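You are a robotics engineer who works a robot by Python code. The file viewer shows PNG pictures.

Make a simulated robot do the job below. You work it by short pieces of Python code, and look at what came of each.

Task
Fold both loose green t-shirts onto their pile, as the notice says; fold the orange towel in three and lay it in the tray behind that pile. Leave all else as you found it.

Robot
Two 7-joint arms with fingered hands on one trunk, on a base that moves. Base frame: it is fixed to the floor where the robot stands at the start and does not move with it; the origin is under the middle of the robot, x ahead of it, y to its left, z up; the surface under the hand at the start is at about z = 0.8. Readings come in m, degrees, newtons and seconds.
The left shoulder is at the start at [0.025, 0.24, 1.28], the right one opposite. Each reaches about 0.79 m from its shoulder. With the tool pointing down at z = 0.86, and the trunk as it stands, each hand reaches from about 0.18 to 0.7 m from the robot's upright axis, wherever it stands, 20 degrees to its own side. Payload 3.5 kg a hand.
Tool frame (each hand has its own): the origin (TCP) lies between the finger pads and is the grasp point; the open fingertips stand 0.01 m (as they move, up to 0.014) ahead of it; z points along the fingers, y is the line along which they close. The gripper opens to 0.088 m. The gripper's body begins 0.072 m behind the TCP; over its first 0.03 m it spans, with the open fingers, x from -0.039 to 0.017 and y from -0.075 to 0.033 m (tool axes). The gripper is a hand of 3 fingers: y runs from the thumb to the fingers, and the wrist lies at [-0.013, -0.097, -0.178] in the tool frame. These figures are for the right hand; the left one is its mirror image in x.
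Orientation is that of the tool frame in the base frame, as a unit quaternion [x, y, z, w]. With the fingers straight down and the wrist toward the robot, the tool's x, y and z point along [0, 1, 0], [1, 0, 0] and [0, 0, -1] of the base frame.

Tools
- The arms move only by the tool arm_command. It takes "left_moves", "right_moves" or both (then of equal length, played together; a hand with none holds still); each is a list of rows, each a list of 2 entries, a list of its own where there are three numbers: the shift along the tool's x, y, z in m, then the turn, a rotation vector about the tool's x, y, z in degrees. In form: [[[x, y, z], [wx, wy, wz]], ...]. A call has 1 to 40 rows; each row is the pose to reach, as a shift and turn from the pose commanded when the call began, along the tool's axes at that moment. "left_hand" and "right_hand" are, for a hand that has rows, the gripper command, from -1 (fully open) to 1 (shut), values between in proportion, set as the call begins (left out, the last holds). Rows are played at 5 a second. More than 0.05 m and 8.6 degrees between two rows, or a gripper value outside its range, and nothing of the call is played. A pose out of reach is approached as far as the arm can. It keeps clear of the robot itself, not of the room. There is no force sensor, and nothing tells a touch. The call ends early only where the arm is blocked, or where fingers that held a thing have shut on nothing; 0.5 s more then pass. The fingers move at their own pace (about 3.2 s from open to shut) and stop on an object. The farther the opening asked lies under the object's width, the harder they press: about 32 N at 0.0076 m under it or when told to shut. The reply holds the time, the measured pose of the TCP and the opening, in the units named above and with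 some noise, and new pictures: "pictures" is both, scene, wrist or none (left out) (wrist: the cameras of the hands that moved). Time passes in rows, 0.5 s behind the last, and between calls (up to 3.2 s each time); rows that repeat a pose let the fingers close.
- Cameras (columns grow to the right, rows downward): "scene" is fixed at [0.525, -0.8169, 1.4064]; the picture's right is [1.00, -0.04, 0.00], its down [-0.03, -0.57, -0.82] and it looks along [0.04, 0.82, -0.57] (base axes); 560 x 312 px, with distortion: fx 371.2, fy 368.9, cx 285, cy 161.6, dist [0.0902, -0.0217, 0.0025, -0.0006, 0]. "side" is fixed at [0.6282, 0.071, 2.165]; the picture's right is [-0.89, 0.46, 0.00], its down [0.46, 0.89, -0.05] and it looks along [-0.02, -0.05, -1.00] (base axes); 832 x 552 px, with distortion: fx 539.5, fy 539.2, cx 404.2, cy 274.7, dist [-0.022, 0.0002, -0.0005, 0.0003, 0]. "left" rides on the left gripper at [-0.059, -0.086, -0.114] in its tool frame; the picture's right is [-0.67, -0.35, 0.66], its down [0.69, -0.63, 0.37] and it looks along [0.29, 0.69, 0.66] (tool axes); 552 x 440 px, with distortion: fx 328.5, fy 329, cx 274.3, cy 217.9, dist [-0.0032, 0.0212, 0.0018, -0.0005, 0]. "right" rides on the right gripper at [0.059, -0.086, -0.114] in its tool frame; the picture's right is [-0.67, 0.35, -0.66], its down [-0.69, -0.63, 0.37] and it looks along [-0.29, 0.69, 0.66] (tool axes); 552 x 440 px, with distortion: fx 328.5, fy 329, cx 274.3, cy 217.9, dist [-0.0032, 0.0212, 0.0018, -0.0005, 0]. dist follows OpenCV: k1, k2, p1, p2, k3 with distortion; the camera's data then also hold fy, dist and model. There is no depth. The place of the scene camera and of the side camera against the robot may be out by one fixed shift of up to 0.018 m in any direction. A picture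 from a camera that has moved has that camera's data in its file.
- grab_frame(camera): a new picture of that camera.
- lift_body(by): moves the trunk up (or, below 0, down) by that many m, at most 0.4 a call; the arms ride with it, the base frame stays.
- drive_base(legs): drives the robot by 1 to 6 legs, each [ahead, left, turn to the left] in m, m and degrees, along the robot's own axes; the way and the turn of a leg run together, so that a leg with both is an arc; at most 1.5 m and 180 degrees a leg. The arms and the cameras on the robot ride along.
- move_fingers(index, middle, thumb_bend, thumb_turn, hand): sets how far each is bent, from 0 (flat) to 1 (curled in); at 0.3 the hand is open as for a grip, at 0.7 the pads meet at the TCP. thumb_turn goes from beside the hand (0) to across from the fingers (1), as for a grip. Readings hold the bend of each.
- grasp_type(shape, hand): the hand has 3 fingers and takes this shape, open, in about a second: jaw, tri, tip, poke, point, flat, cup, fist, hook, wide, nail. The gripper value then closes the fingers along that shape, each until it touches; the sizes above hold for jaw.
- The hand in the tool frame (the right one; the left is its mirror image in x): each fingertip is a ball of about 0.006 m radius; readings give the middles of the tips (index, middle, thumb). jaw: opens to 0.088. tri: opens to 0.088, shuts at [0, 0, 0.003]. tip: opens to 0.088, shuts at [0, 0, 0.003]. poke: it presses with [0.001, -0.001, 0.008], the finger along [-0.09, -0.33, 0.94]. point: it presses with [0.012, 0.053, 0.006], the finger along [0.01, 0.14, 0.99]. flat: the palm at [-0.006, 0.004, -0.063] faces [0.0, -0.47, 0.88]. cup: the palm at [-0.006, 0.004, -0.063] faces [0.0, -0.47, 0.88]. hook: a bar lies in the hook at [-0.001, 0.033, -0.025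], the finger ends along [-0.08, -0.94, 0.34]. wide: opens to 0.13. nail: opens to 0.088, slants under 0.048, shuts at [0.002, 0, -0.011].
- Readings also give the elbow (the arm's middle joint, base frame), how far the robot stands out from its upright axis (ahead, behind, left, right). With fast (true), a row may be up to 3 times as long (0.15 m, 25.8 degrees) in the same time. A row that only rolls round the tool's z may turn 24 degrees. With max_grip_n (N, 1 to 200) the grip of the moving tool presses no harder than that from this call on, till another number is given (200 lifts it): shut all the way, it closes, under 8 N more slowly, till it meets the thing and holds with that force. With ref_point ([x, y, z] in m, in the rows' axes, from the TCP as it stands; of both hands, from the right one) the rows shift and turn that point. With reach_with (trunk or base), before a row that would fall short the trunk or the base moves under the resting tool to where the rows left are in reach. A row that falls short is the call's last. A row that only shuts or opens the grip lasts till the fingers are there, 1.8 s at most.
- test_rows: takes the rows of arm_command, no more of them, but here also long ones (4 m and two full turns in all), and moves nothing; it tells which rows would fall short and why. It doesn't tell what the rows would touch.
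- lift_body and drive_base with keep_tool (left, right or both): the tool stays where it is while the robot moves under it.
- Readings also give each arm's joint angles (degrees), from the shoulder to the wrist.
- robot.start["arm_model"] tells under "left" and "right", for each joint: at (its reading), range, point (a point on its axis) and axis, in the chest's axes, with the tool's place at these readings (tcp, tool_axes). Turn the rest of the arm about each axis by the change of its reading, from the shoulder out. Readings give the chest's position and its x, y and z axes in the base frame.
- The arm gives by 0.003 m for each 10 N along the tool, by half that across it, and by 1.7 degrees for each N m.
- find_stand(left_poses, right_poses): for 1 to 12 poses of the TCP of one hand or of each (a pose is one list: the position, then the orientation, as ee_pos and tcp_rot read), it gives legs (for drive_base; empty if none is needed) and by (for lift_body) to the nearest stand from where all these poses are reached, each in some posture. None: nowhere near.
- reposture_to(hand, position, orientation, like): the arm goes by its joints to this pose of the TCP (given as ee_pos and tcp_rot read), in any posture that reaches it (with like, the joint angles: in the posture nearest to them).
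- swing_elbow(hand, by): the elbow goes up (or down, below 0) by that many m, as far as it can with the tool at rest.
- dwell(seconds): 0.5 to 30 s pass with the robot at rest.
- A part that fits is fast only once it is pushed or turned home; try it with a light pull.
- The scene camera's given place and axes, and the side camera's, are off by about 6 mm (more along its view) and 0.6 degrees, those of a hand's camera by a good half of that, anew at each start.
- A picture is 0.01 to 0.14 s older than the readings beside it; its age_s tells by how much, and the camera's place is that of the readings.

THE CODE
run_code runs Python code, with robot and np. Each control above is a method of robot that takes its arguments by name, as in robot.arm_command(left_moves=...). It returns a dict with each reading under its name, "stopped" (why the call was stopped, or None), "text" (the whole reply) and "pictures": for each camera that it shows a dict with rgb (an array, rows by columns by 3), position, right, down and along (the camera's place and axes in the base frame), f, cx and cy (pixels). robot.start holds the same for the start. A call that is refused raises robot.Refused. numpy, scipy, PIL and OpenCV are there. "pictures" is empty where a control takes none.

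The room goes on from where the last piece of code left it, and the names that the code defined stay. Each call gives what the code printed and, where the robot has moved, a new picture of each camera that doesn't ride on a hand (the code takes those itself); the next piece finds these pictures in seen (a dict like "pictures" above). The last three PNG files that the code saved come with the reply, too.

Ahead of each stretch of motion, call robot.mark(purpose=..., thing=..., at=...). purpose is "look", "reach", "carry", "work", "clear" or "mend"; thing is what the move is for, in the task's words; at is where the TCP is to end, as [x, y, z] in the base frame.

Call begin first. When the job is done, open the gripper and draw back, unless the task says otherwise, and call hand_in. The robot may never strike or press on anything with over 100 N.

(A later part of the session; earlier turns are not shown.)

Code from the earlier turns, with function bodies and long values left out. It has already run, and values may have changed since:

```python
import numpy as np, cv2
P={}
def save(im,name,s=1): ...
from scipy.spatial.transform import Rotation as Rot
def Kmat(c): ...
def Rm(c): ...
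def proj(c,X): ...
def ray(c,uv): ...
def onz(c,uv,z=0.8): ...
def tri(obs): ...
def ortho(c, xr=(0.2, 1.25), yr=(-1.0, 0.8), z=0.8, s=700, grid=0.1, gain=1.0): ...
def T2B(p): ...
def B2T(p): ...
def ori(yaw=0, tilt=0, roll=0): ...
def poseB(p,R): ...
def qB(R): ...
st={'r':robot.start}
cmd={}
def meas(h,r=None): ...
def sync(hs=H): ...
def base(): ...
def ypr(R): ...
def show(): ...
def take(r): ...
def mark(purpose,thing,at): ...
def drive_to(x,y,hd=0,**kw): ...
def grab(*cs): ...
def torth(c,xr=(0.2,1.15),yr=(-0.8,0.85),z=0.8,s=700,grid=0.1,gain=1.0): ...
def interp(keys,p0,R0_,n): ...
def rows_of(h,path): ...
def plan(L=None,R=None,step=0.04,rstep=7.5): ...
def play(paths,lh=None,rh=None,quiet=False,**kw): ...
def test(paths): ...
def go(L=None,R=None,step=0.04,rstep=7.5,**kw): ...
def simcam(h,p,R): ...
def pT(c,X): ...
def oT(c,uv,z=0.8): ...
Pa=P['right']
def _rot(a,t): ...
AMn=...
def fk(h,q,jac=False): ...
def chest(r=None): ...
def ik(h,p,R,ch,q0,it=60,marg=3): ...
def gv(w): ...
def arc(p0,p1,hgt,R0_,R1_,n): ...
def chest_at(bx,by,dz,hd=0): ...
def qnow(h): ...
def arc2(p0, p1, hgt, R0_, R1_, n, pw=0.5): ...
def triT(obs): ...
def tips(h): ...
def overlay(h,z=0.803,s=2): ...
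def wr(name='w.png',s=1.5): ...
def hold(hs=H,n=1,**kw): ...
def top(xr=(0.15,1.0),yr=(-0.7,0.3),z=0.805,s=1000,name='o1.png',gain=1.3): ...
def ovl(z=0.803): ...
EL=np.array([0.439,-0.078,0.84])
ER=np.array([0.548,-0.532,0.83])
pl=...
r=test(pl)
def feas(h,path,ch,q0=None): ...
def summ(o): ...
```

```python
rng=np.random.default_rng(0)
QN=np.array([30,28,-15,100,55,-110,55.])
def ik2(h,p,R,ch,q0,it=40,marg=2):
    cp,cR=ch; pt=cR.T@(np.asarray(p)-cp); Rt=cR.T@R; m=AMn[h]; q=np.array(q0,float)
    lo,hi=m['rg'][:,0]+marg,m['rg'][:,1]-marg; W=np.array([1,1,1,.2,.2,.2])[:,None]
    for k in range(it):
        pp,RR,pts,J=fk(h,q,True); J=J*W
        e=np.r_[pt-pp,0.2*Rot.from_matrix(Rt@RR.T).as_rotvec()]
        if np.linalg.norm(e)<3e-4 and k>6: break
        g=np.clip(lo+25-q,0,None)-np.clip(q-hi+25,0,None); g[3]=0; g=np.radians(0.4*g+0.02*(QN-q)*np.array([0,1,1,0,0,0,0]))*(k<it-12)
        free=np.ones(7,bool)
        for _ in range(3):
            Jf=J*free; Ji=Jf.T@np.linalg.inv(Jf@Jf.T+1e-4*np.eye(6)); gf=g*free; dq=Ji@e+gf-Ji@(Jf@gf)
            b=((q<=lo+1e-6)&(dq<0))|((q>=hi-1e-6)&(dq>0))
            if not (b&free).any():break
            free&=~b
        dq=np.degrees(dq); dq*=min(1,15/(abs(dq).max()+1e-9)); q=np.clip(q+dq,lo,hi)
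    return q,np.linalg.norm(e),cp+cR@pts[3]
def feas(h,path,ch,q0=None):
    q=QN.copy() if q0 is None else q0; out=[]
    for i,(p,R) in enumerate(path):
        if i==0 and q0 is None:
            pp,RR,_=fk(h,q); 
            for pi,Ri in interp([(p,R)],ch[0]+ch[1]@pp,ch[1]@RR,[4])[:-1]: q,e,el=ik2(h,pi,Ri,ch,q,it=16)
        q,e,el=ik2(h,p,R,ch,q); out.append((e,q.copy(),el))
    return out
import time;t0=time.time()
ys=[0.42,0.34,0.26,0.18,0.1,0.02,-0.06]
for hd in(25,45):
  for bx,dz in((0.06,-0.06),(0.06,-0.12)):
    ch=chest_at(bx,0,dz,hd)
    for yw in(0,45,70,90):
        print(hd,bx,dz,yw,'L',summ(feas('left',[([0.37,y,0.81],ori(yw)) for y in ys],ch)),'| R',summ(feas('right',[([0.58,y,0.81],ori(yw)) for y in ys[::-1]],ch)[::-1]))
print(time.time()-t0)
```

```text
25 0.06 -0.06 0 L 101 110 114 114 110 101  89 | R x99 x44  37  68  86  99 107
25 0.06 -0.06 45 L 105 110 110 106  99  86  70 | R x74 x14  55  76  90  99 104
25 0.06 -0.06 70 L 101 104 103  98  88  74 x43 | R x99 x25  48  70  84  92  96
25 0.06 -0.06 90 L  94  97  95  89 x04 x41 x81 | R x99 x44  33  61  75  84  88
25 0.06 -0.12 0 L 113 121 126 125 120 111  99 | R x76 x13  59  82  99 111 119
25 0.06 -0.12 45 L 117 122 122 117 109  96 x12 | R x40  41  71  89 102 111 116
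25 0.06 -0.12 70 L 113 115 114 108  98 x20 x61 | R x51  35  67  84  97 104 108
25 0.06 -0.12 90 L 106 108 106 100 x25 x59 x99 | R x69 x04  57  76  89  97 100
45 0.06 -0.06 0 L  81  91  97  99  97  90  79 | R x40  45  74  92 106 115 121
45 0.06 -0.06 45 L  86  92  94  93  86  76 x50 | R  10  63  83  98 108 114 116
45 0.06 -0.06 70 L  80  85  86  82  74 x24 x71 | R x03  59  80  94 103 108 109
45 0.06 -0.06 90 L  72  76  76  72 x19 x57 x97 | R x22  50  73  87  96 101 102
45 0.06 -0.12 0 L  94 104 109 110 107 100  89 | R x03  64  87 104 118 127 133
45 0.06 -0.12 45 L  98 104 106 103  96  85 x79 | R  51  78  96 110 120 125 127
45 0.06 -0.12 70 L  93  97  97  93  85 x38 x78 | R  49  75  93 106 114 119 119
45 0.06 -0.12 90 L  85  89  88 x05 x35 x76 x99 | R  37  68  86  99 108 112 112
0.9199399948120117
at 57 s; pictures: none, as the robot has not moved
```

```python
def RX(t): return Rot.from_euler('x',t,degrees=True).as_matrix()
def RY(t): return Rot.from_euler('y',t,degrees=True).as_matrix()
print((RX(50)@ori(0))[:,2])
def hf(x,yw,y0,y1,thE=55):
    return [([x,y0,0.81],ori(yw)),([x,y0-0.08,0.93],RX(12)@ori(yw)),([x,y0-0.16,1.03],RX(25)@ori(yw)),([x,y1+0.16,1.03],RX(35)@ori(yw)),([x,y1+0.08,0.95],RX(45)@ori(yw)),([x,y1,0.85],RX(thE)@ori(yw))]
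for hd in(20,30,40):
  for dz in(-0.05,-0.12):
    ch=chest_at(0.035,0,dz,hd)
    for y0,y1 in((0.28,0.02),(0.22,0.08),(0.22,-0.05)):
        oL=feas('left',hf(0.37,-55,y0,y1),ch);oR=feas('right',hf(0.585,65,y0,y1),ch)
        print(hd,dz,y0,y1,'L',summ(oL),'| R',summ(oR),'| elb',oL[-1][2].round(2),oR[-1][2].round(2),oR[0][2].round(2))
```

```text
[ 0.      0.766  -0.6428]
20 -0.05 0.28 0.02 L  96 118 119 121 106  75 | R x23  72  95  87  84  59 | elb [0.24 0.2  1.06] [ 0.3  -0.27  0.97] [ 0.35 -0.01  1.11]
20 -0.05 0.22 0.08 L 100 117 113 123 113  86 | R  37  82  99  77  78  56 | elb [0.23 0.25 1.04] [ 0.3  -0.21  0.96] [ 0.37 -0.08  1.06]
20 -0.05 0.22 -0.05 L 100 117 113 115  95 x23 | R  37  82  99  95  87  59 | elb [0.24 0.14 1.08] [ 0.28 -0.28  0.96] [ 0.37 -0.08  1.06]
20 -0.12 0.28 0.02 L 110 126 122 124 113  86 | R  41  84 102  96  98  82 | elb [0.3  0.21 1.05] [ 0.28 -0.26  0.88] [ 0.39 -0.05  1.01]
20 -0.12 0.22 0.08 L 114 125 116 126 120  98 | R  62  93 106  87  92  80 | elb [0.3  0.27 1.05] [ 0.29 -0.23  0.88] [ 0.39 -0.11  0.97]
20 -0.12 0.22 -0.05 L 114 125 116 118 102  69 | R  62  93 106 103 101  81 | elb [0.28 0.14 1.06] [ 0.27 -0.29  0.88] [ 0.39 -0.11  0.97]
30 -0.05 0.28 0.02 L  86 108 110 112  98  66 | R  38  85 105  98  94  70 | elb [0.2  0.18 1.06] [ 0.29 -0.26  0.95] [ 0.39 -0.04  1.06]
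30 -0.05 0.22 0.08 L  90 108 105 114 105  78 | R  59  94 109  90  89  68 | elb [0.19 0.24 1.04] [ 0.3  -0.23  0.95] [ 0.39 -0.11  1.02]
30 -0.05 0.22 -0.05 L  90 108 105 107  88 x88 | R  59  94 109 105  96  69 | elb [0.23 0.17 1.12] [ 0.28 -0.28  0.96] [ 0.39 -0.11  1.02]
30 -0.12 0.28 0.02 L 100 117 113 115 105  78 | R  63  96 112 107 107  90 | elb [0.25 0.2  1.05] [ 0.28 -0.26  0.88] [ 0.42 -0.06  0.97]
30 -0.12 0.22 0.08 L 104 116 107 117 111  90 | R  78 104 116  99 103  89 | elb [0.25 0.26 1.04] [ 0.3  -0.25  0.88] [ 0.41 -0.12  0.94]
30 -0.12 0.22 -0.05 L 104 116 107 109  94 x34 | R  78 104 116 113 109  89 | elb [0.27 0.15 1.15] [ 0.27 -0.29  0.88] [ 0.41 -0.12  0.94]
40 -0.05 0.28 0.02 L  74  98 102 103  91 x48 | R  60  96 113 108 102  78 | elb [0.2  0.2  1.12] [ 0.29 -0.26  0.95] [ 0.42 -0.06  1.02]
40 -0.05 0.22 0.08 L  79  99  97 104  96  70 | R  74 104 117 101  98  77 | elb [0.16 0.22 1.06] [ 0.31 -0.24  0.95] [ 0.41 -0.12  1.  ]
40 -0.05 0.22 -0.05 L  79  99  97  99  81 x99 | R  74 104 117 113 103  75 | elb [0.17 0.2  1.07] [ 0.28 -0.28  0.96] [ 0.41 -0.12  1.  ]
40 -0.12 0.28 0.02 L  90 107 104 106  97 x18 | R  78 107 120 116 115  96 | elb [0.24 0.19 1.13] [ 0.28 -0.26  0.88] [ 0.44 -0.07  0.94]
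40 -0.12 0.22 0.08 L  94 106  99 107 103  82 | R  90 114 123 109 111  96 | elb [0.21 0.25 1.03] [ 0.3  -0.25  0.88] [ 0.43 -0.13  0.93]
40 -0.12 0.22 -0.05 L  94 106  99 101  86 x76 | R  90 114 123 121 115  93 | elb [0.24 0.18 1.17] [ 0.27 -0.28  0.88] [ 0.43 -0.13  0.93]
at 57 s; pictures: none, as the robot has not moved
```

```python
c=P['right']; Pb=c
b=oT(c,(349.3,413.3),0.8); print('tray foot',b)
for z in (0.84,0.85,0.86): print(z,oT(c,(378,377.3),z))
print(triT([(c,(378,377.3)),(Pa,(191.5,196))]), triT([(c,(349.3,413.3)),(Pa,(180,206))]))
save(np.clip(c['rgb'][300:440,270:450]*1.6,0,255).astype(np.uint8),'a.png',6)
save(np.clip(Pa['rgb'][0:380,120:400]*1.4,0,255).astype(np.uint8),'b.png',3)
```

```text
tray foot [ 0.5978 -0.6704  0.8   ]
0.84 [ 0.3451 -0.4099  0.84  ]
0.85 [ 0.0207 -0.0773  0.85  ]
0.86 [-0.3036  0.2554  0.86  ]
(array([ 0.5995, -0.6749,  0.8324]), [array([3.3, 2.7]), array([-1.6, -1.2])]) (array([ 0.5981, -0.6742,  0.7999]), [array([2.9, 2.6]), array([-1.4, -1. ])])
at 57 s; pictures: a.png, b.png
```

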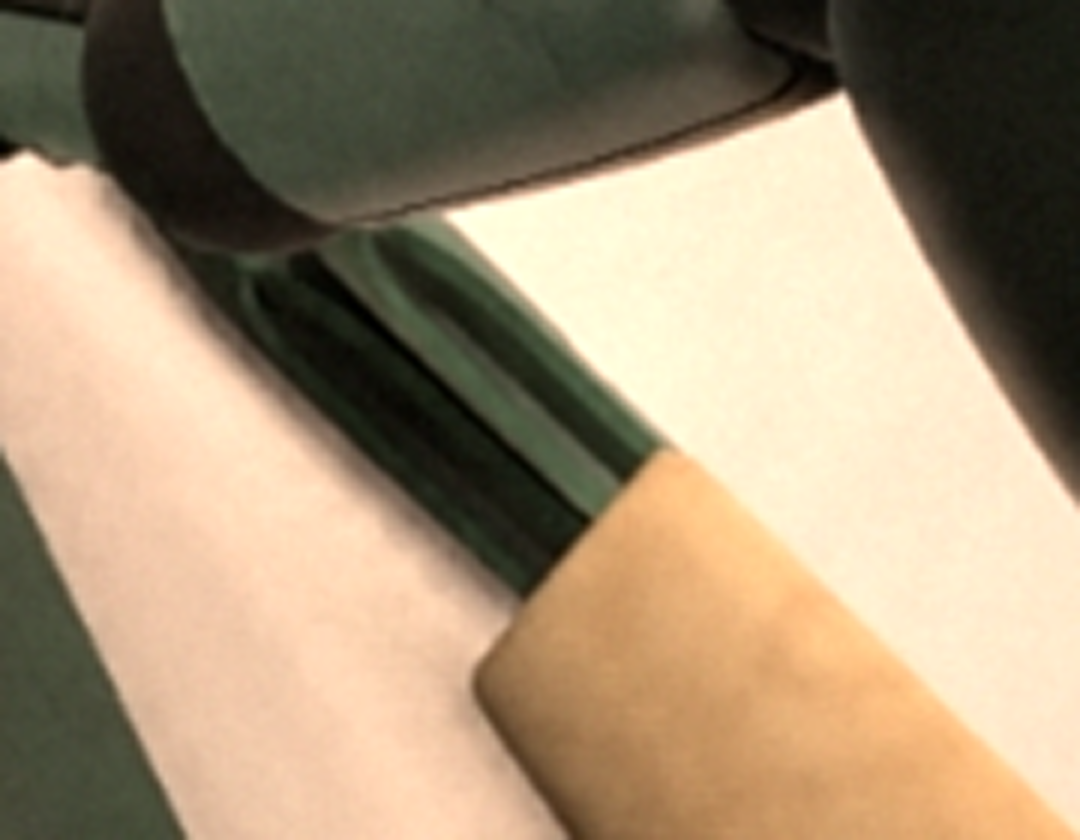

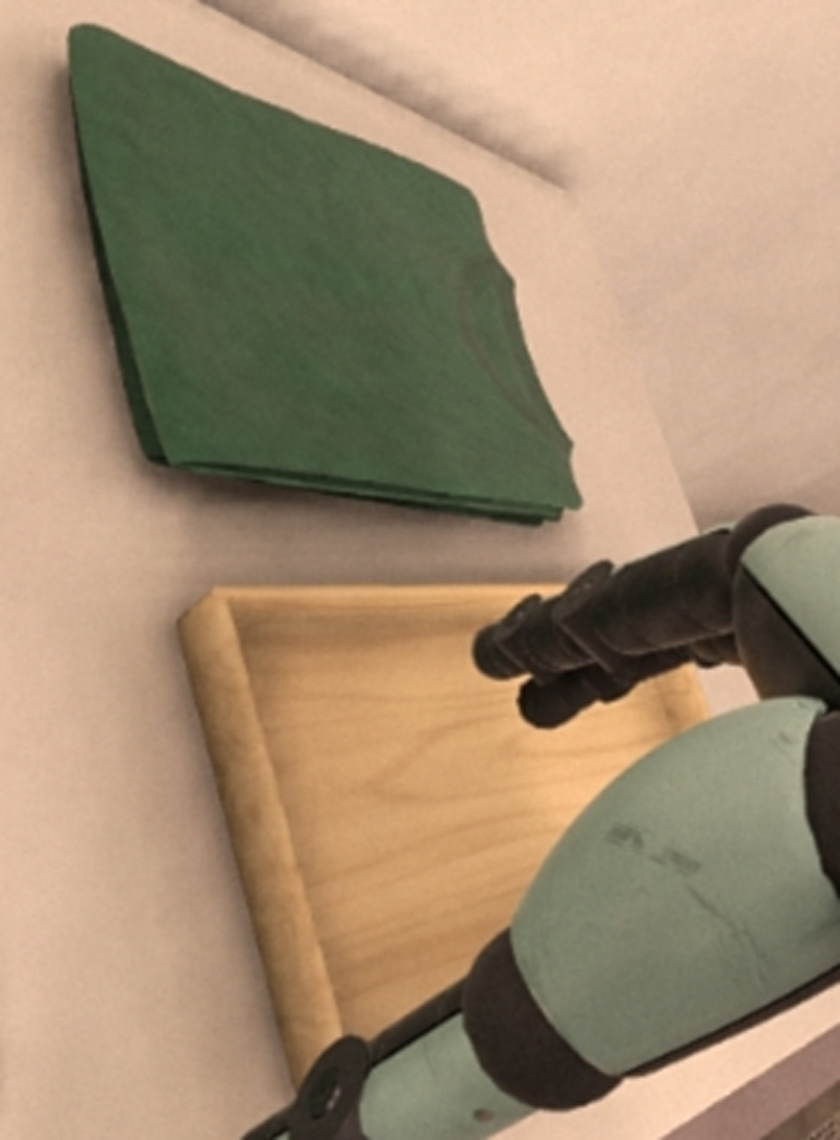

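```python
def rel(p,R,b_from,b_to):
    """pose that, held in the robot, is (p,R) when the base is at b_from -> pose when base is at b_to"""
    Z=Rot.from_euler('z',b_to[2]-b_from[2],degrees=True).as_matrix()
    return Z@(np.asarray(p,float)-[b_from[0],b_from[1],0])+[b_to[0],b_to[1],0],Z@R
B1=(0.035,-0.165,30)
nL=rel([0.37,0.075,0.90],ori(-55),B1,base());nR=rel([0.585,0.075,0.90],ori(65),B1,base())
print(nL[0],nR[0])
mark('clear','far flap of the t-shirt',nL[0])
pl=plan(L=[([0.418,-0.083,0.852],ori(22,45)),([0.43,-0.10,0.895],ori(5,35)),nL],R=[([0.518,-0.532,0.842],ori(0,48)),([0.52,-0.51,0.89],ori(5,35)),nR],step=[0.016,0.03,0.045],rstep=8.3)
r=test(pl)
if 'every row' in r['text']:
    hold(lh=gv(0.036),rh=gv(0.036),quiet=True)
    play(pl,pictures='wrist'); wr(); top()
```

```text
[ 0.4713 -0.1849  0.9   ] [ 0.658  -0.2915  0.9   ]
left hand would fall short: row 9, 10, 11, 12, 13, 14, 15, 16, 17, 18 (row 9: the arm would meet the robot's body; short by 0.008 m and 8.0 degrees; another posture of the arm reaches the last pose; with reach_with the robot looks for a place from which the rows are in reach)
left fingertips at the last pose, as now bent (base frame): [[0.402, -0.3, 0.897], [0.417, -0.294, 0.901], [0.406, -0.313, 0.902]]
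right fingertips at the last pose, as now bent (base frame): [[0.558, -0.449, 0.898], [0.563, -0.463, 0.897], [0.552, -0.458, 0.898]]
at 57 s; pictures: scene, side
```

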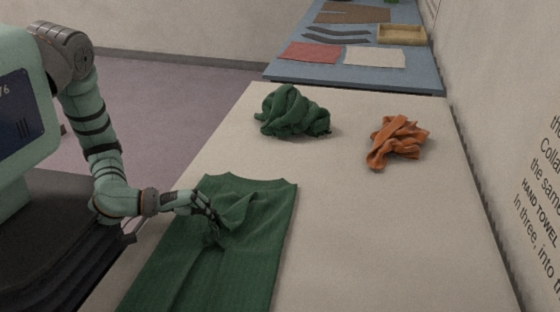

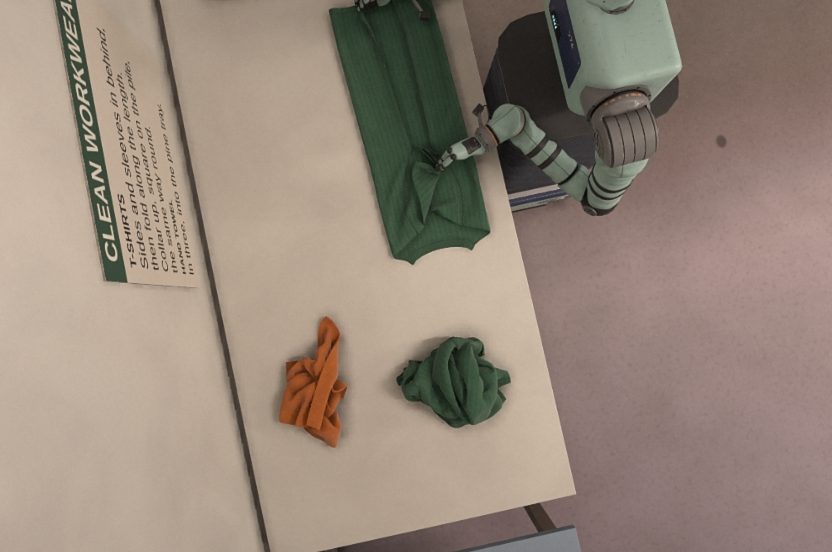

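```python
pl=plan(L=[([0.418,-0.083,0.852],ori(22,45)),([0.44,-0.10,0.91],ori(15,25))],R=[([0.518,-0.532,0.842],ori(0,48)),([0.53,-0.50,0.90],ori(5,30))],step=[0.016,0.03],rstep=8.3)
r=test(pl)
if 'every row' in r['text']:
    hold(lh=gv(0.036),rh=gv(0.036),quiet=True)
    play(pl,pictures='wrist'); wr(); top(xr=(0.25,0.75),s=1400)
```

```text
every row is in reach
left fingertips at the last pose, as now bent (base frame): [[0.4, -0.216, 0.908], [0.39, -0.202, 0.908], [0.409, -0.21, 0.917]]
right fingertips at the last pose, as now bent (base frame): [[0.384, -0.617, 0.898], [0.382, -0.632, 0.897], [0.375, -0.621, 0.893]]
t 60.7 stopped None base [ 0.061 -0.227  0.266] chest [ 0.076 -0.23   1.157]
  left [ 0.4404 -0.101   0.9113] err [ 0.0004 -0.001   0.0013] ypr [14.9 25.1  0.2] w 0.0369 elb [0.1  0.01 0.85] q [1, 3, -39, 142, -14, -105, 67]
  right [ 0.5304 -0.5006  0.9008] err [ 0.0004 -0.0006  0.0008] ypr [ 5.1 30.   0.1] w 0.0357 elb [ 0.12 -0.66  0.92] q [1, 40, -7, 132, 26, -62, 50]
at 61 s; pictures: scene, side, w.png, o1.png
```

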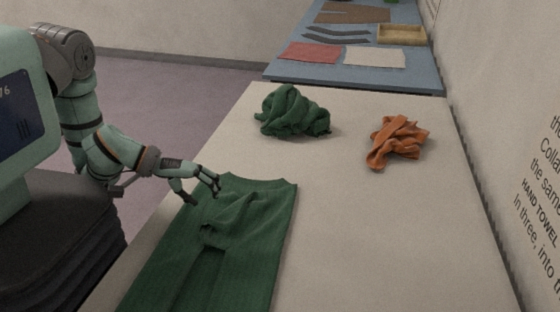

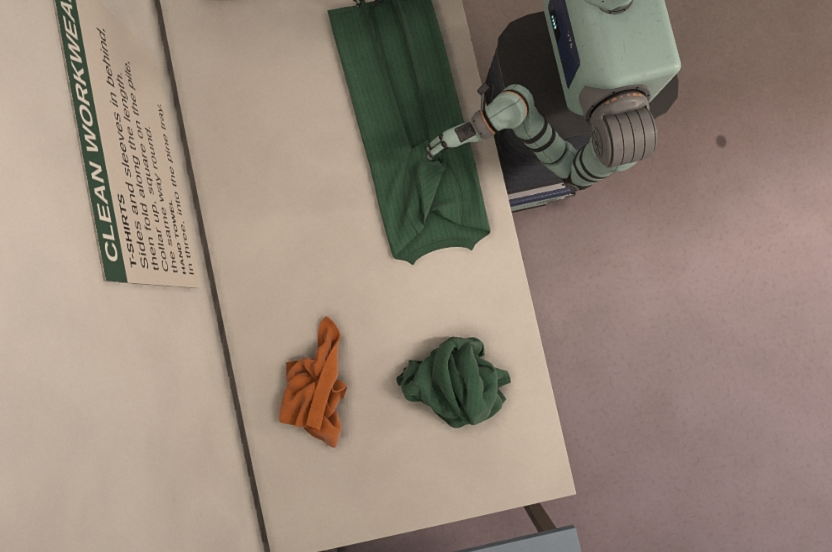

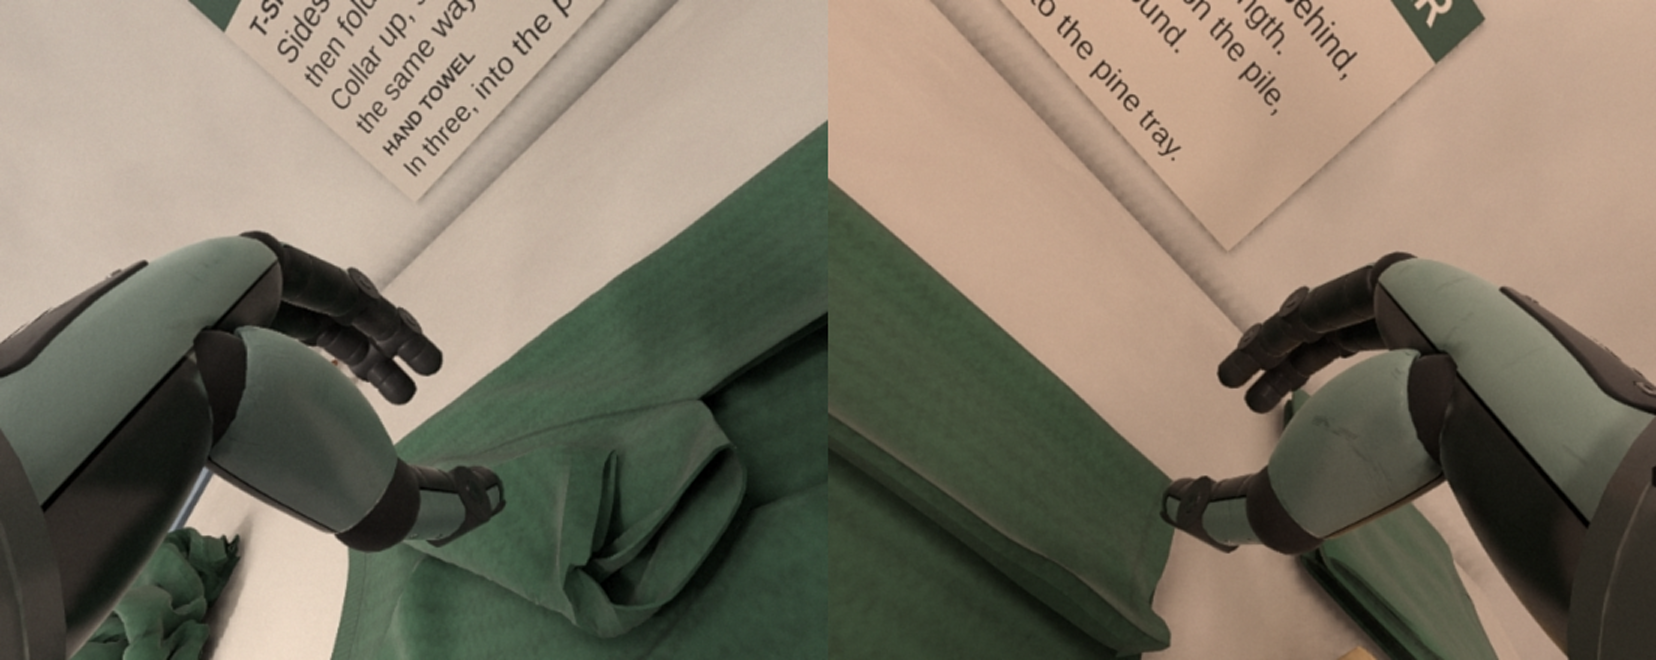

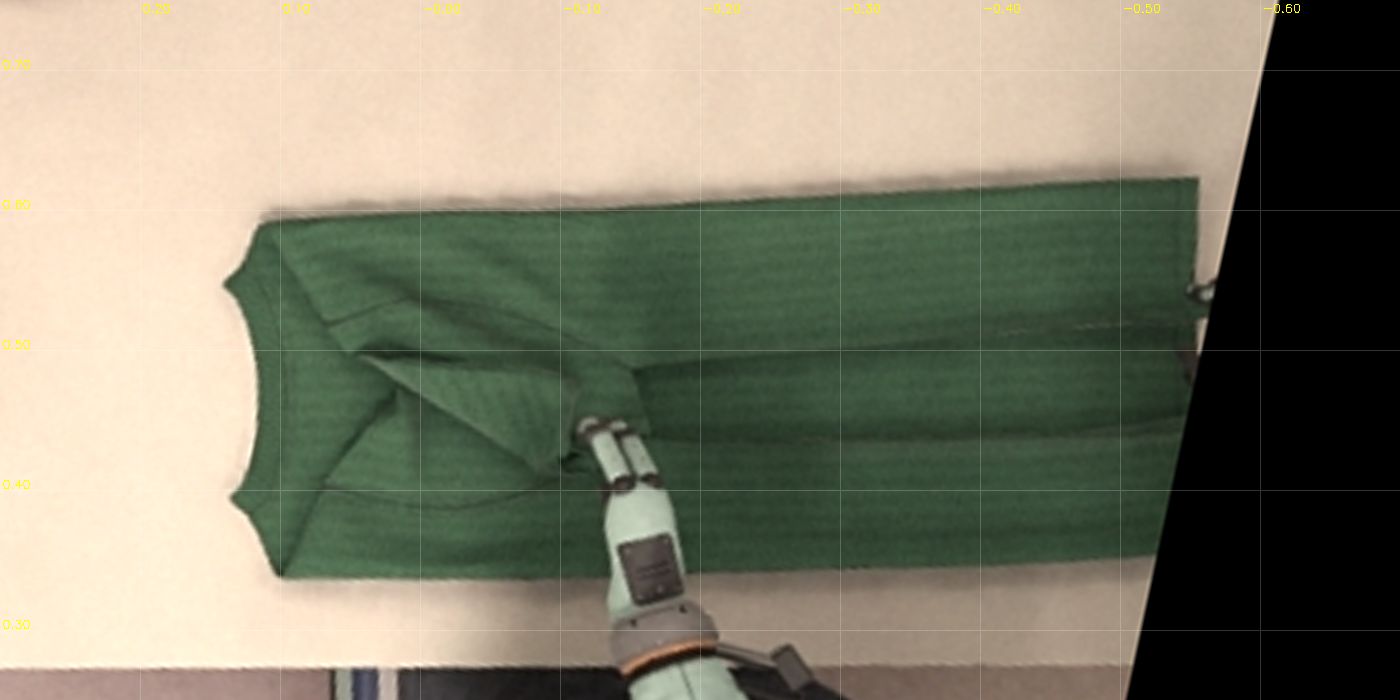

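```python
grab('scene')
def zoom(c,box,s=5,gain=1.8,grid=20):
    x0,y0,x1,y1=box; im=np.clip(c['rgb'][y0:y1,x0:x1]*gain,0,255).astype(np.uint8); im=cv2.resize(im,None,fx=s,fy=s,interpolation=cv2.INTER_CUBIC)
    for x in range((x0//grid+1)*grid,x1,grid):
        X=int((x-x0+.5)*s);cv2.line(im,(X,0),(X,8),(255,255,0),1);cv2.putText(im,str(x),(X-12,20),0,0.4,(255,255,0),1)
    for y in range((y0//grid+1)*grid,y1,grid):
        Y=int((y-y0+.5)*s);cv2.line(im,(0,Y),(8,Y),(255,255,0),1);cv2.putText(im,str(y),(10,Y+4),0,0.4,(255,255,0),1)
    return im
save(zoom(P['scene'],(150,160,310,290),7,2.2),'a.png')
save(zoom(P['left'],(240,230,552,440),4,1.8),'b.png')
save(zoom(P['side'],(370,120,500,270),7,2.0),'c.png')
```

```text
at 61 s; pictures: a.png, b.png, c.png
```

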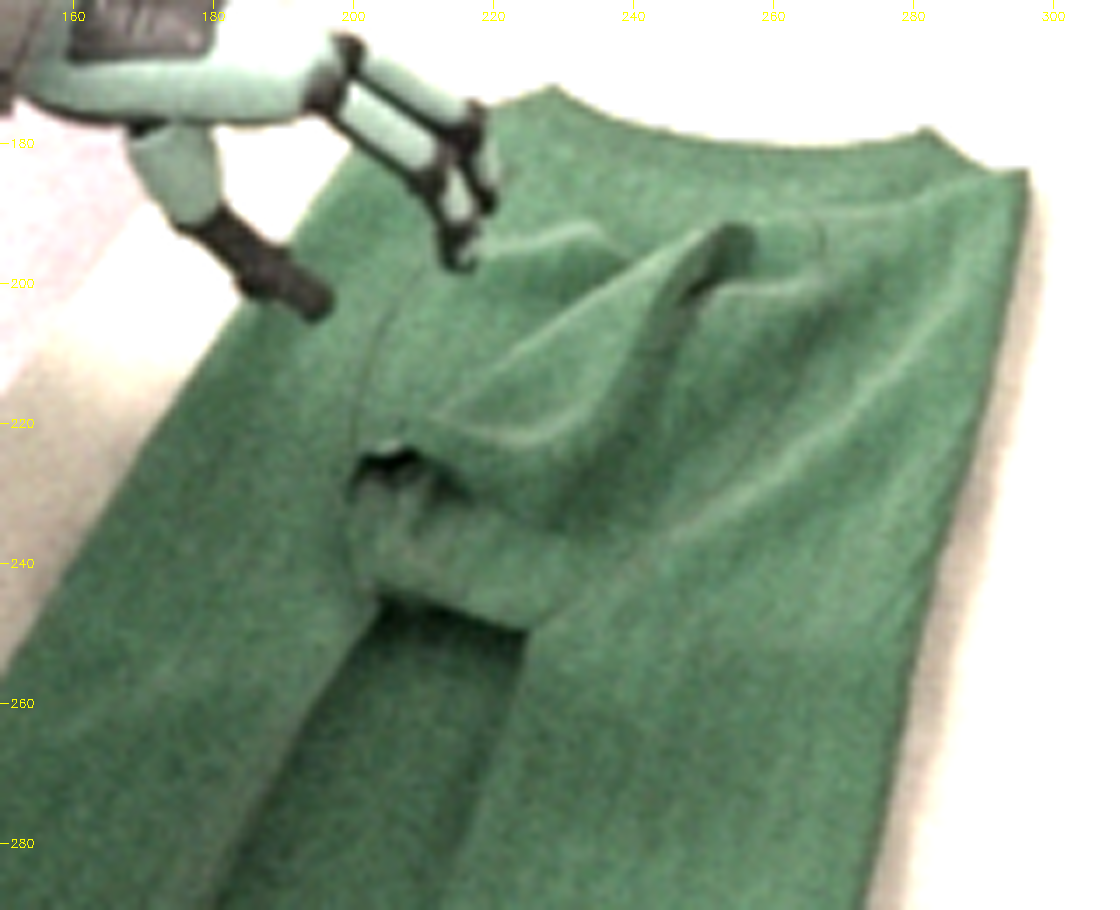

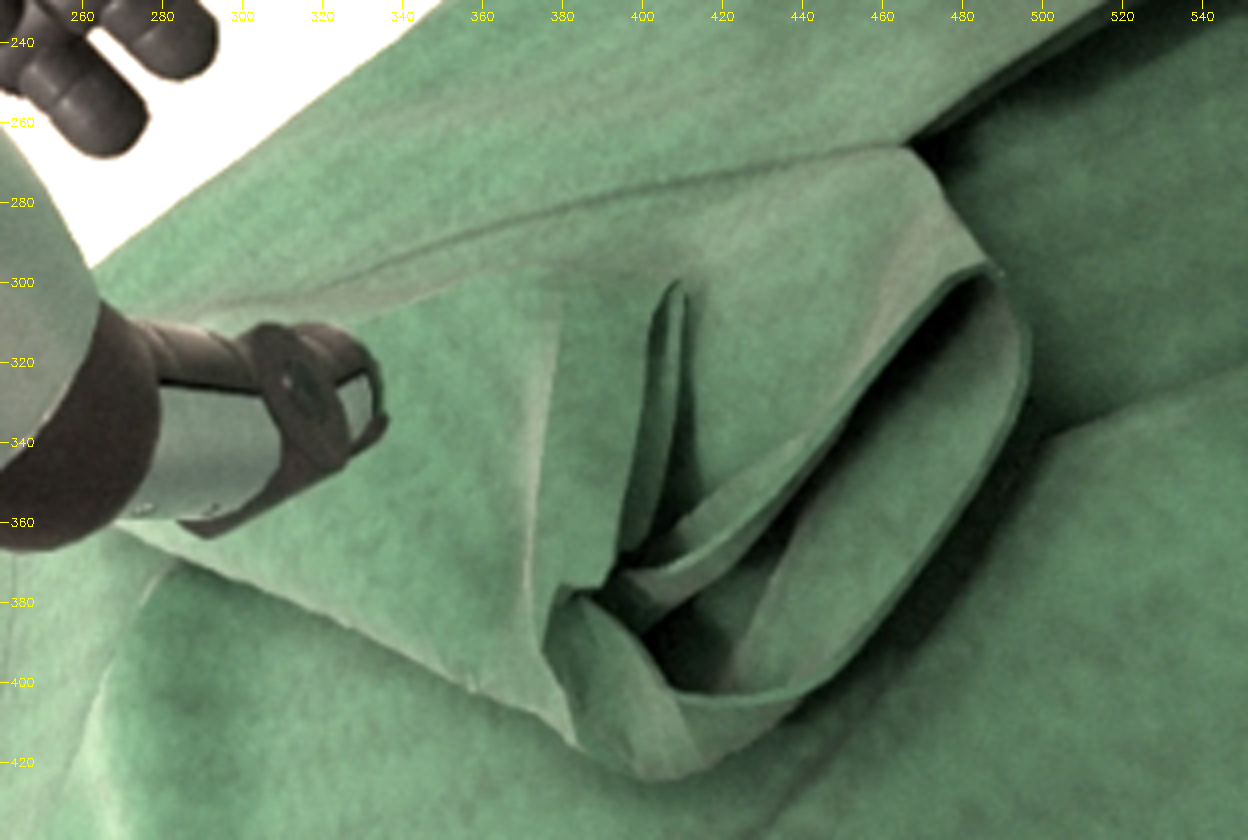

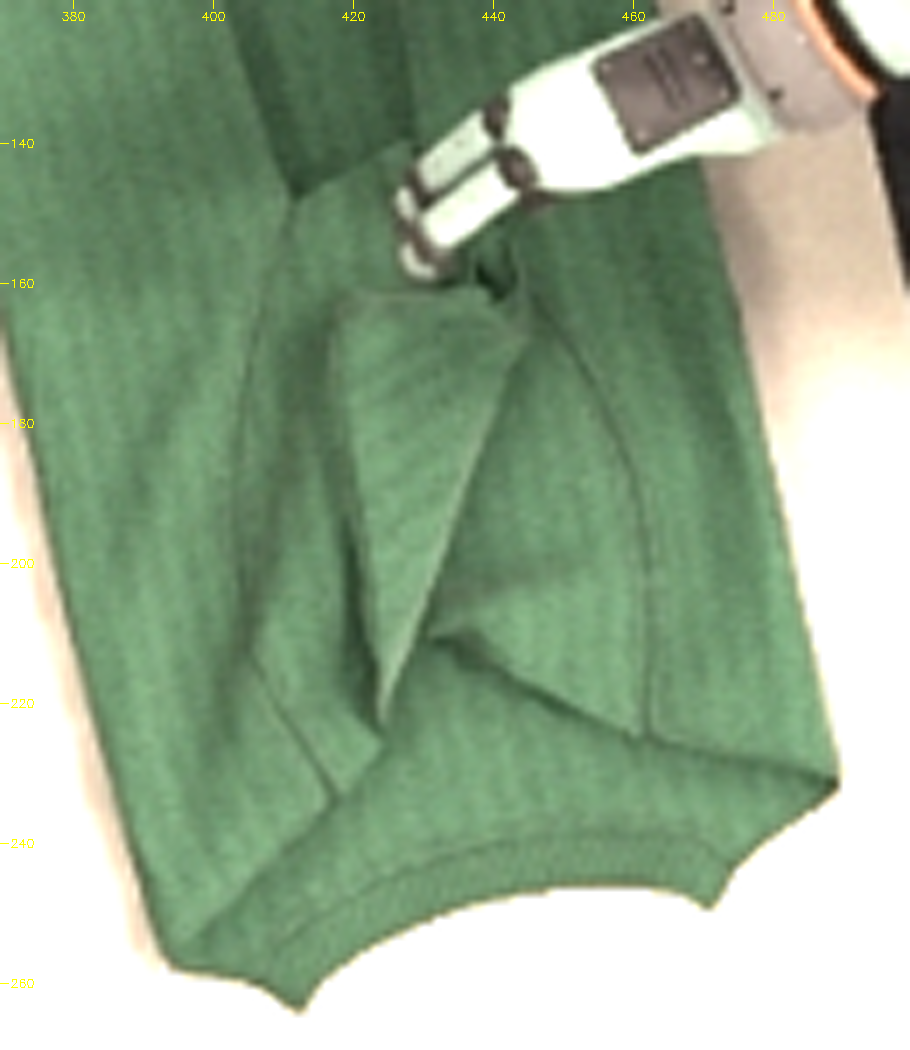

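```python
print('corner',triT([(P['left'],(409,300)),(P['side'],(418,162))]))
print('corner3',triT([(P['left'],(409,300)),(P['side'],(418,162)),(P['scene'],(229,233))]))
print('pit',triT([(P['left'],(466,266)),(P['side'],(411.5,148)),(P['scene'],(225,249.5))]))
print('foldend',triT([(P['left'],(384,416)),(P['side'],(445,168))]))
print('collar',triT([(P['side'],(412.3,263.5)),(P['scene'],(282,178))]),triT([(P['side'],(471,249)),(P['scene'],(228.5,172))]))
```

```text
corner (array([ 0.4801, -0.1103,  0.821 ]), [array([-1.7,  3.1]), array([-0.6, -0.6])])
corner3 (array([ 0.4784, -0.1118,  0.8202]), [array([1.6, 4.8]), array([-0.1, -1.3]), array([ 1.4, -0.9])])
pit (array([ 0.4854, -0.1515,  0.8157]), [array([6.5, 4.5]), array([ 0.3, -1.3]), array([ 2.3, -1.8])])
foldend (array([ 0.418 , -0.0809,  0.821 ]), [array([-2.2,  6.1]), array([-1.1, -0.5])])
collar (array([0.5415, 0.1367, 0.794 ]), [array([ 1.9, -0.9]), array([1.9, 0.1])]) (array([0.3884, 0.132 , 0.7937]), [array([ 1.4, -0.8]), array([1.4, 0.1])])
at 61 s; pictures: none, as the robot has not moved
```

```python
mark('reach','t-shirt, shoulder corners',[0.37,0.075,0.92])
take(robot.lift_body(by=0.05)); sync(); show()
nL=rel([0.37,0.075,0.92],ori(-55),B1,base());nR=rel([0.585,0.075,0.92],ori(65),B1,base())
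pl=plan(L=[nL],R=[nR],rstep=8.3); test(pl)
pl2=plan(L=[([0.50,-0.10,0.94],ori(-15,-5)),nL],R=[((cmd['right'][0]+nR[0])/2,ori(20,15)),nR],rstep=8.3); test(pl2)
print(feas('left',[nL],chest()))
```

```text
t 61.9 stopped None base [ 0.061 -0.227  0.266] chest [ 0.059 -0.23   1.208]
  left [ 0.4404 -0.1002  0.9601] err [0. 0. 0.] ypr [15.  25.1  0.3] w 0.0369 elb [0.1  0.01 0.9 ] q [0, 3, -38, 139, -12, -104, 68]
  right [ 0.5303 -0.5011  0.9501] err [0. 0. 0.] ypr [ 5.1 30.   0.1] w 0.0357 elb [ 0.11 -0.63  0.95] q [1, 32, -4, 129, 29, -63, 40]
every row is in reach
left fingertips at the last pose, as now bent (base frame): [[0.398, -0.324, 0.918], [0.411, -0.326, 0.918], [0.411, -0.277, 0.919]]
right fingertips at the last pose, as now bent (base frame): [[0.581, -0.44, 0.916], [0.586, -0.454, 0.917], [0.536, -0.461, 0.917]]
every row is in reach
left fingertips at the last pose, as now bent (base frame): [[0.398, -0.324, 0.918], [0.411, -0.326, 0.918], [0.411, -0.277, 0.919]]
right fingertips at the last pose, as now bent (base frame): [[0.581, -0.44, 0.916], [0.586, -0.454, 0.917], [0.536, -0.461, 0.917]]
[(np.float64(1.716934402128839e-06), array([  35.487 ,   23.6972,  -27.764 ,  107.3945,   94.6622, -105.6412,
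          2.01  ]), array([0.2873, 0.0966, 0.9814]))]
at 62 s; pictures: scene, side
```

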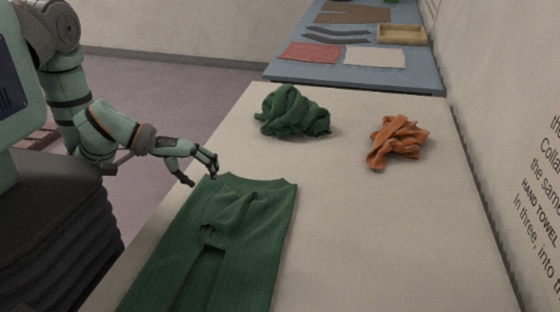

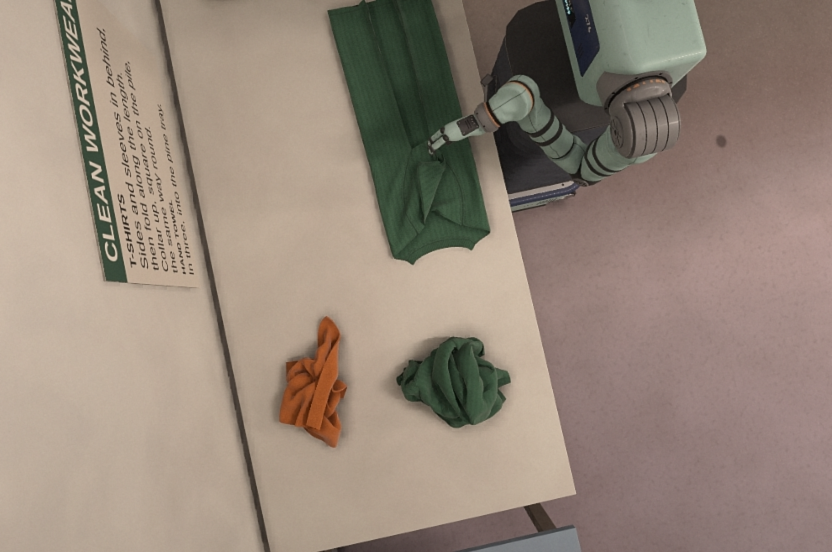

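```python
play(pl,lh=gv(0.04),rh=gv(0.04))
drive_to(*B1); show()
GL=np.array([0.3605,0.089,0.809]);OL=ori(-60);GR=np.array([0.583,0.0996,0.809]);OR=ori(65)
pl=plan(L=[(GL+[0,0,0.025],OL)],R=[(GR+[0,0,0.025],OR)],step=0.035)
p2={h:list(v) for h,v in pl.items()};p2['left']+=[(GL,OL)];p2['right']+=[(GR,OR)]
r=test(p2)
if 'every row' in r['text']:
    play(pl,pictures='wrist'); ovl(0.805)
```

```text
t 65.6 stopped None base [ 0.061 -0.227  0.266] chest [ 0.062 -0.229  1.208]
  left [ 0.4717 -0.1853  0.9203] err [ 0.0004 -0.0004  0.0003] ypr [-84.7   0.2   0.1] w 0.04 elb [0.31 0.13 1.01] q [40, 32, -36, 109, 95, -94, 2]
  right [ 0.6588 -0.2913  0.9197] err [ 0.0008  0.0003 -0.0003] ypr [35.2 -0.  -0.2] w 0.0387 elb [ 0.35 -0.51  1.03] q [51, 18, -27, 77, 62, -85, 27]
t 67.9 stopped None base [ 0.041 -0.165 29.766] chest [ 0.036 -0.166  1.208]
  left [0.3696 0.075  0.9199] err [0. 0. 0.] ypr [-54.9   0.2   0.1] w 0.04 elb [0.07 0.27 1.01] q [40, 32, -36, 109, 95, -94, 2]
  right [0.5856 0.0752 0.9197] err [0. 0. 0.] ypr [64.8  0.  -0.1] w 0.0387 elb [ 0.43 -0.27  1.03] q [51, 18, -27, 77, 62, -85, 26]
every row is in reach
left fingertips at the last pose, as now bent (base frame): [[0.373, -0.035, 0.807], [0.386, -0.031, 0.807], [0.364, 0.017, 0.808]]
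right fingertips at the last pose, as now bent (base frame): [[0.601, -0.033, 0.805], [0.613, -0.042, 0.806], [0.571, -0.077, 0.806]]
t 69.5 stopped None base [ 0.041 -0.165 29.766] chest [ 0.036 -0.167  1.208]
  left [0.3602 0.0884 0.8344] err [-0.0003 -0.0006  0.0004] ypr [-60.2   0.1   0.1] w 0.04 elb [0.04 0.24 0.98] q [32, 29, -36, 99, 91, -88, -18]
  right [0.5833 0.0991 0.8338] err [ 0.0003 -0.0005 -0.0002] ypr [64.8  0.  -0.1] w 0.0391 elb [ 0.41 -0.24  1.02] q [50, 12, -30, 61, 53, -67, 16]
at 69 s; pictures: scene, side, w.png
```

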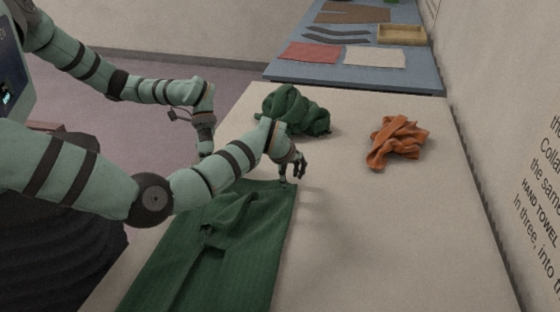

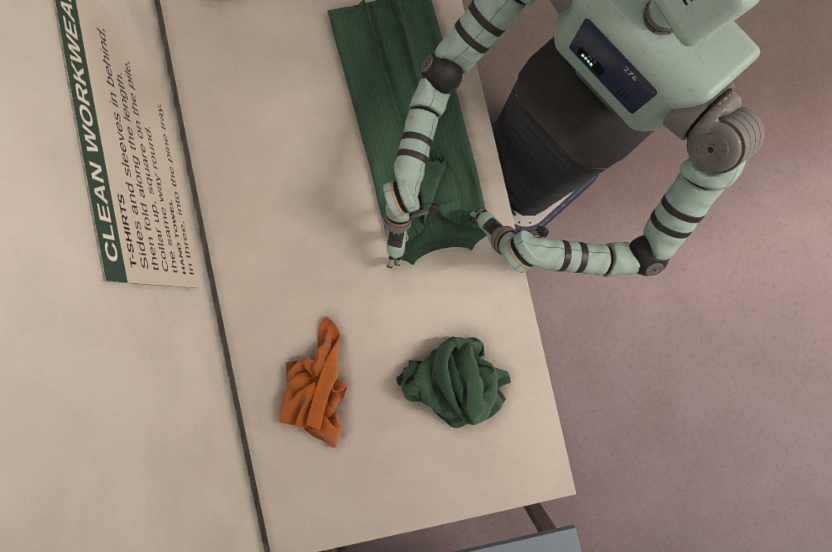

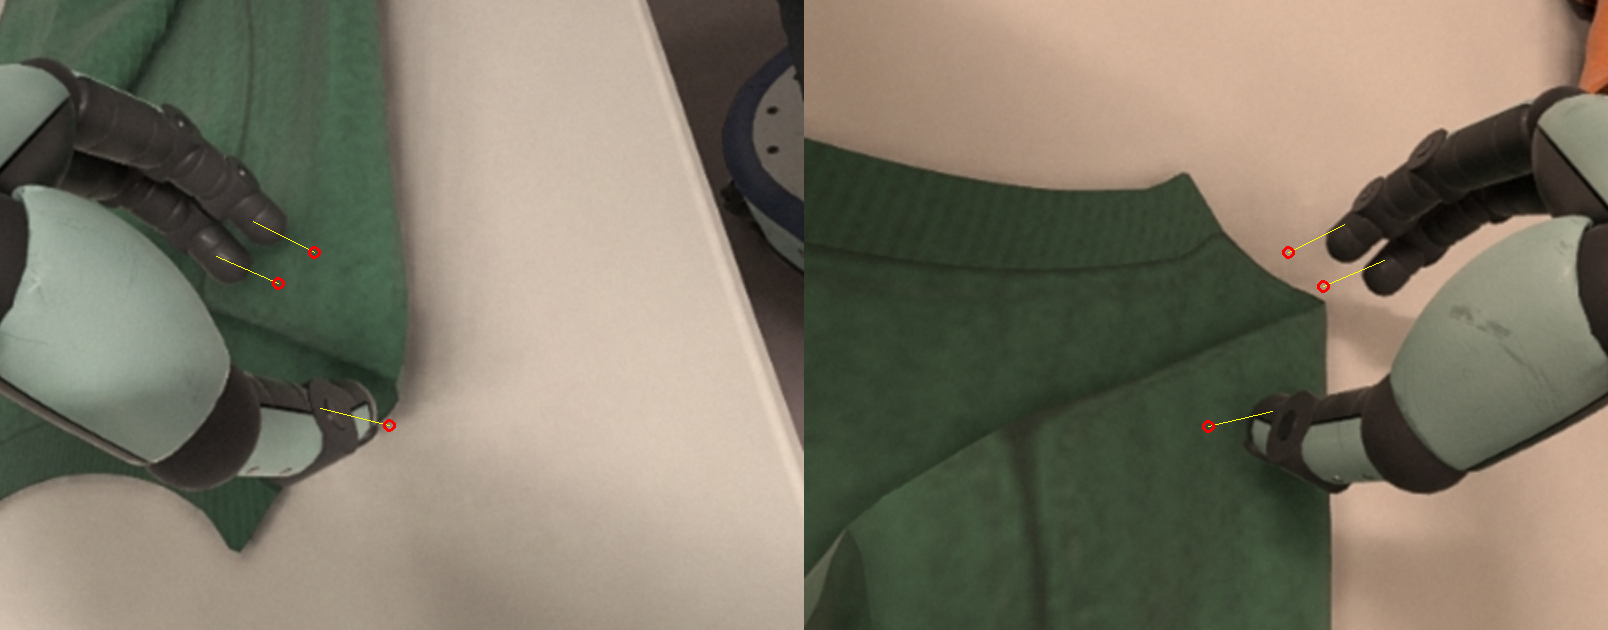

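```python
GL=np.array([0.359,0.093,0.809]);GR=np.array([0.584,0.102,0.809])
go(L=[(GL+[0,0,0.009],OL),(GL,OL)],R=[(GR+[0,0,0.009],OR),(GR,OR)],step=[0.017,0.005])
mark('work','fold the t-shirt along its length, collar end over',[0.36,-0.52,0.85])
hold(lh=1,rh=1)
print(st['r']['left_fingertips'],st['r']['right_fingertips'])
go(L=[(GL+[0,-0.025,0.045],RX(5)@OL)],R=[(GR+[0,-0.025,0.045],RX(5)@OR)],step=0.018,pictures='wrist'); wr()
```

```text
t 70.5 stopped None base [ 0.041 -0.165 29.766] chest [ 0.034 -0.168  1.209]
  left [0.3593 0.0917 0.8135] err [ 0.0003 -0.0013  0.0045] ypr [-60.1   0.5   0.2] w 0.0397 elb [0.04 0.24 0.97] q [31, 28, -36, 95, 90, -86, -23]
  right [0.5838 0.1013 0.8125] err [-0.0002 -0.0007  0.0035] ypr [64.8 -0.1 -0.1] w 0.0394 elb [ 0.4  -0.24  1.02] q [51, 11, -31, 55, 52, -62, 12]
t 73.7 stopped None base [ 0.041 -0.165 29.766] chest [ 0.034 -0.168  1.208]
  left [0.3597 0.0919 0.8136] err [ 0.0007 -0.0011  0.0046] ypr [-60.1   0.3   0.3] w 0.0009 elb [0.04 0.24 0.97] q [31, 28, -36, 96, 90, -86, -23]
  right [0.5835 0.1013 0.812 ] err [-0.0005 -0.0007  0.003 ] ypr [64.8  0.  -0.1] w 0.0 elb [ 0.4  -0.24  1.02] q [51, 11, -31, 55, 52, -62, 12]
[[-0.0046, 0.0123, 0.0028], [0.0093, 0.0117, 0.0035], [0.0006, 0.0015, 0.0026]] [[0.0057, -0.0015, 0.0019], [-0.0088, -0.0034, 0.0014], [0.0013, -0.0126, 0.0023]]
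t 74.8 stopped None base [ 0.041 -0.165 29.766] chest [ 0.036 -0.167  1.208]
  left [0.3591 0.0671 0.8548] err [ 0.0001 -0.0009  0.0008] ypr [-60.2  -4.6   2.8] w 0.0006 elb [0.06 0.24 0.99] q [36, 29, -41, 105, 86, -92, -7]
  right [0.5835 0.0756 0.8545] err [-0.0005 -0.0014  0.0005] ypr [65.   4.5  2.3] w 0.0 elb [ 0.41 -0.28  1.  ] q [45, 17, -28, 72, 56, -68, 17]
at 75 s; pictures: scene, side, w.png
```

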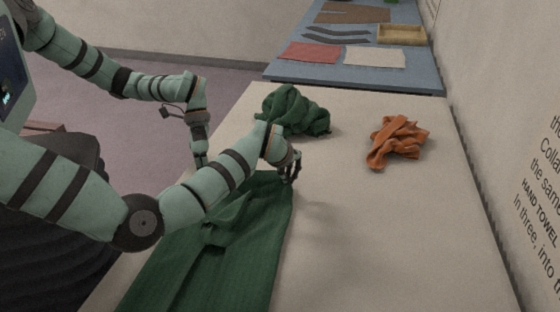

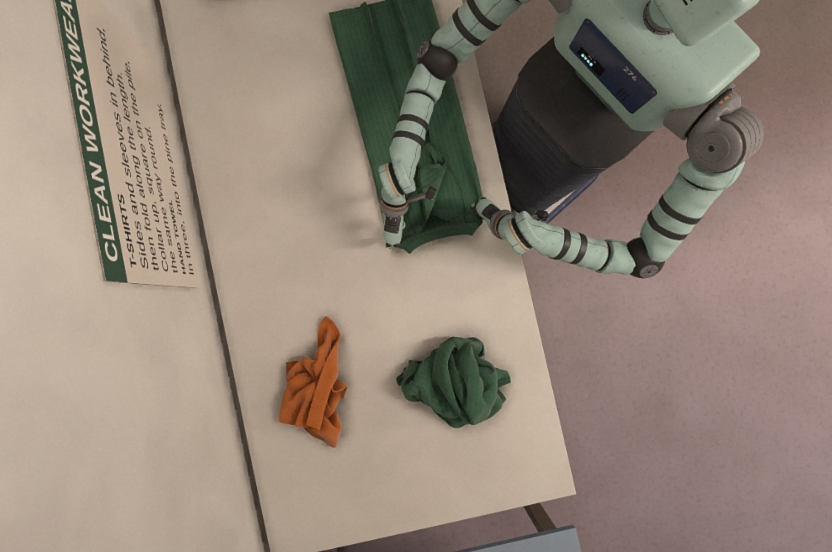

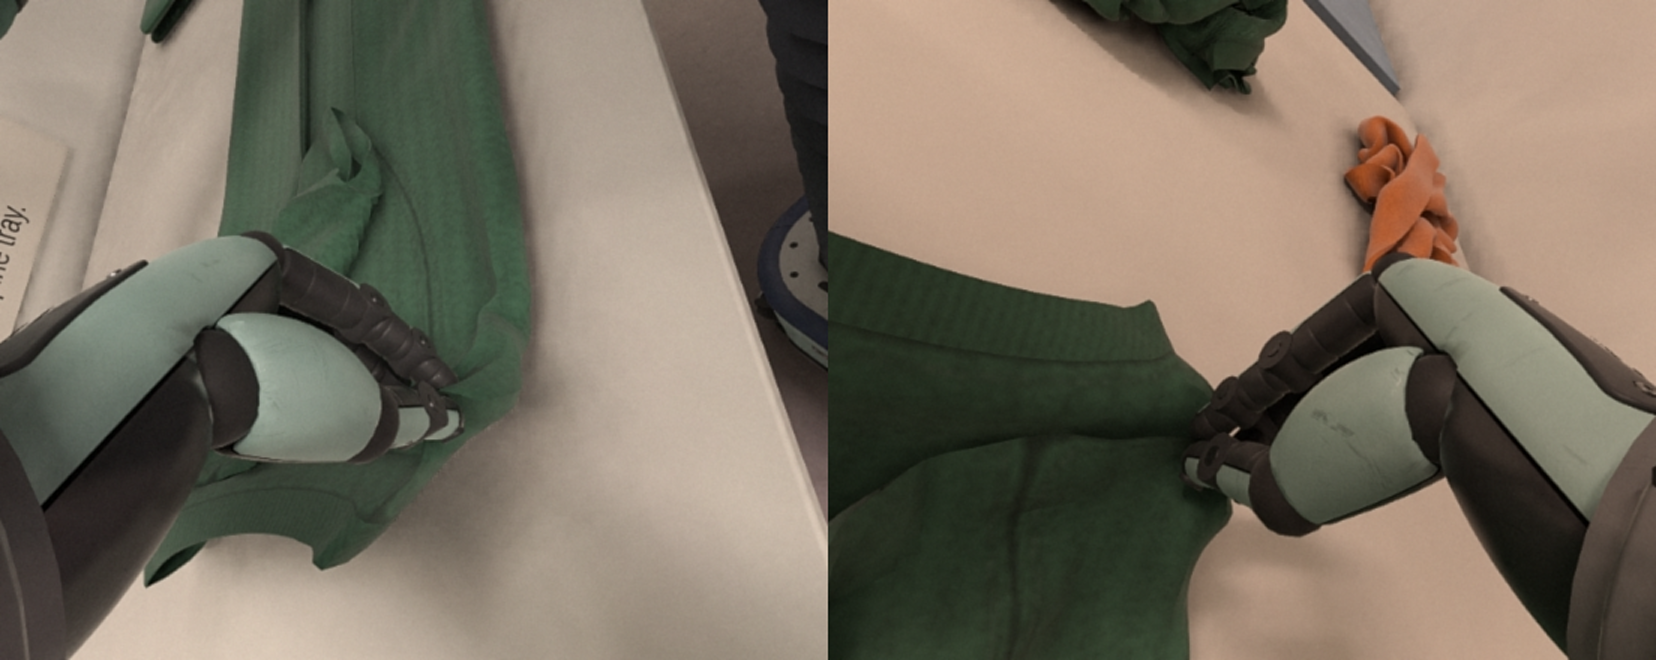

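```python
pl=plan(L=[([0.359,0.04,0.95],RX(14)@OL),([0.359,0.02,1.06],RX(25)@OL)],R=[([0.584,0.049,0.95],RX(14)@OR),([0.584,0.029,1.06],RX(25)@OR)],step=0.028)
r=test(pl)
if 'every row' in r['text']:
    play(pl,pictures='wrist'); wr(); top(xr=(0.2,0.8),s=1200)
```

```text
every row is in reach
left fingertips at the last pose, as now bent (base frame): [[0.35, -0.086, 1.052], [0.363, -0.08, 1.055], [0.351, -0.075, 1.058]]
right fingertips at the last pose, as now bent (base frame): [[0.566, -0.122, 1.059], [0.576, -0.131, 1.056], [0.562, -0.132, 1.054]]
t 77.7 stopped None base [ 0.041 -0.165 29.766] chest [ 0.036 -0.168  1.208]
  left [0.359  0.0181 1.0603] err [ 0.     -0.0019  0.0003] ypr [-62.6 -21.5  12.4] w 0.0006 elb [0.19 0.26 1.16] q [77, 30, -52, 118, 113, -119, 41]
  right [0.5839 0.0274 1.0605] err [-0.0001 -0.0016  0.0005] ypr [67.1 22.2 10.3] w 0.0 elb [ 0.44 -0.35  1.03] q [44, 31, -14, 102, 75, -79, 30]
at 78 s; pictures: scene, side, w.png, o1.png
```

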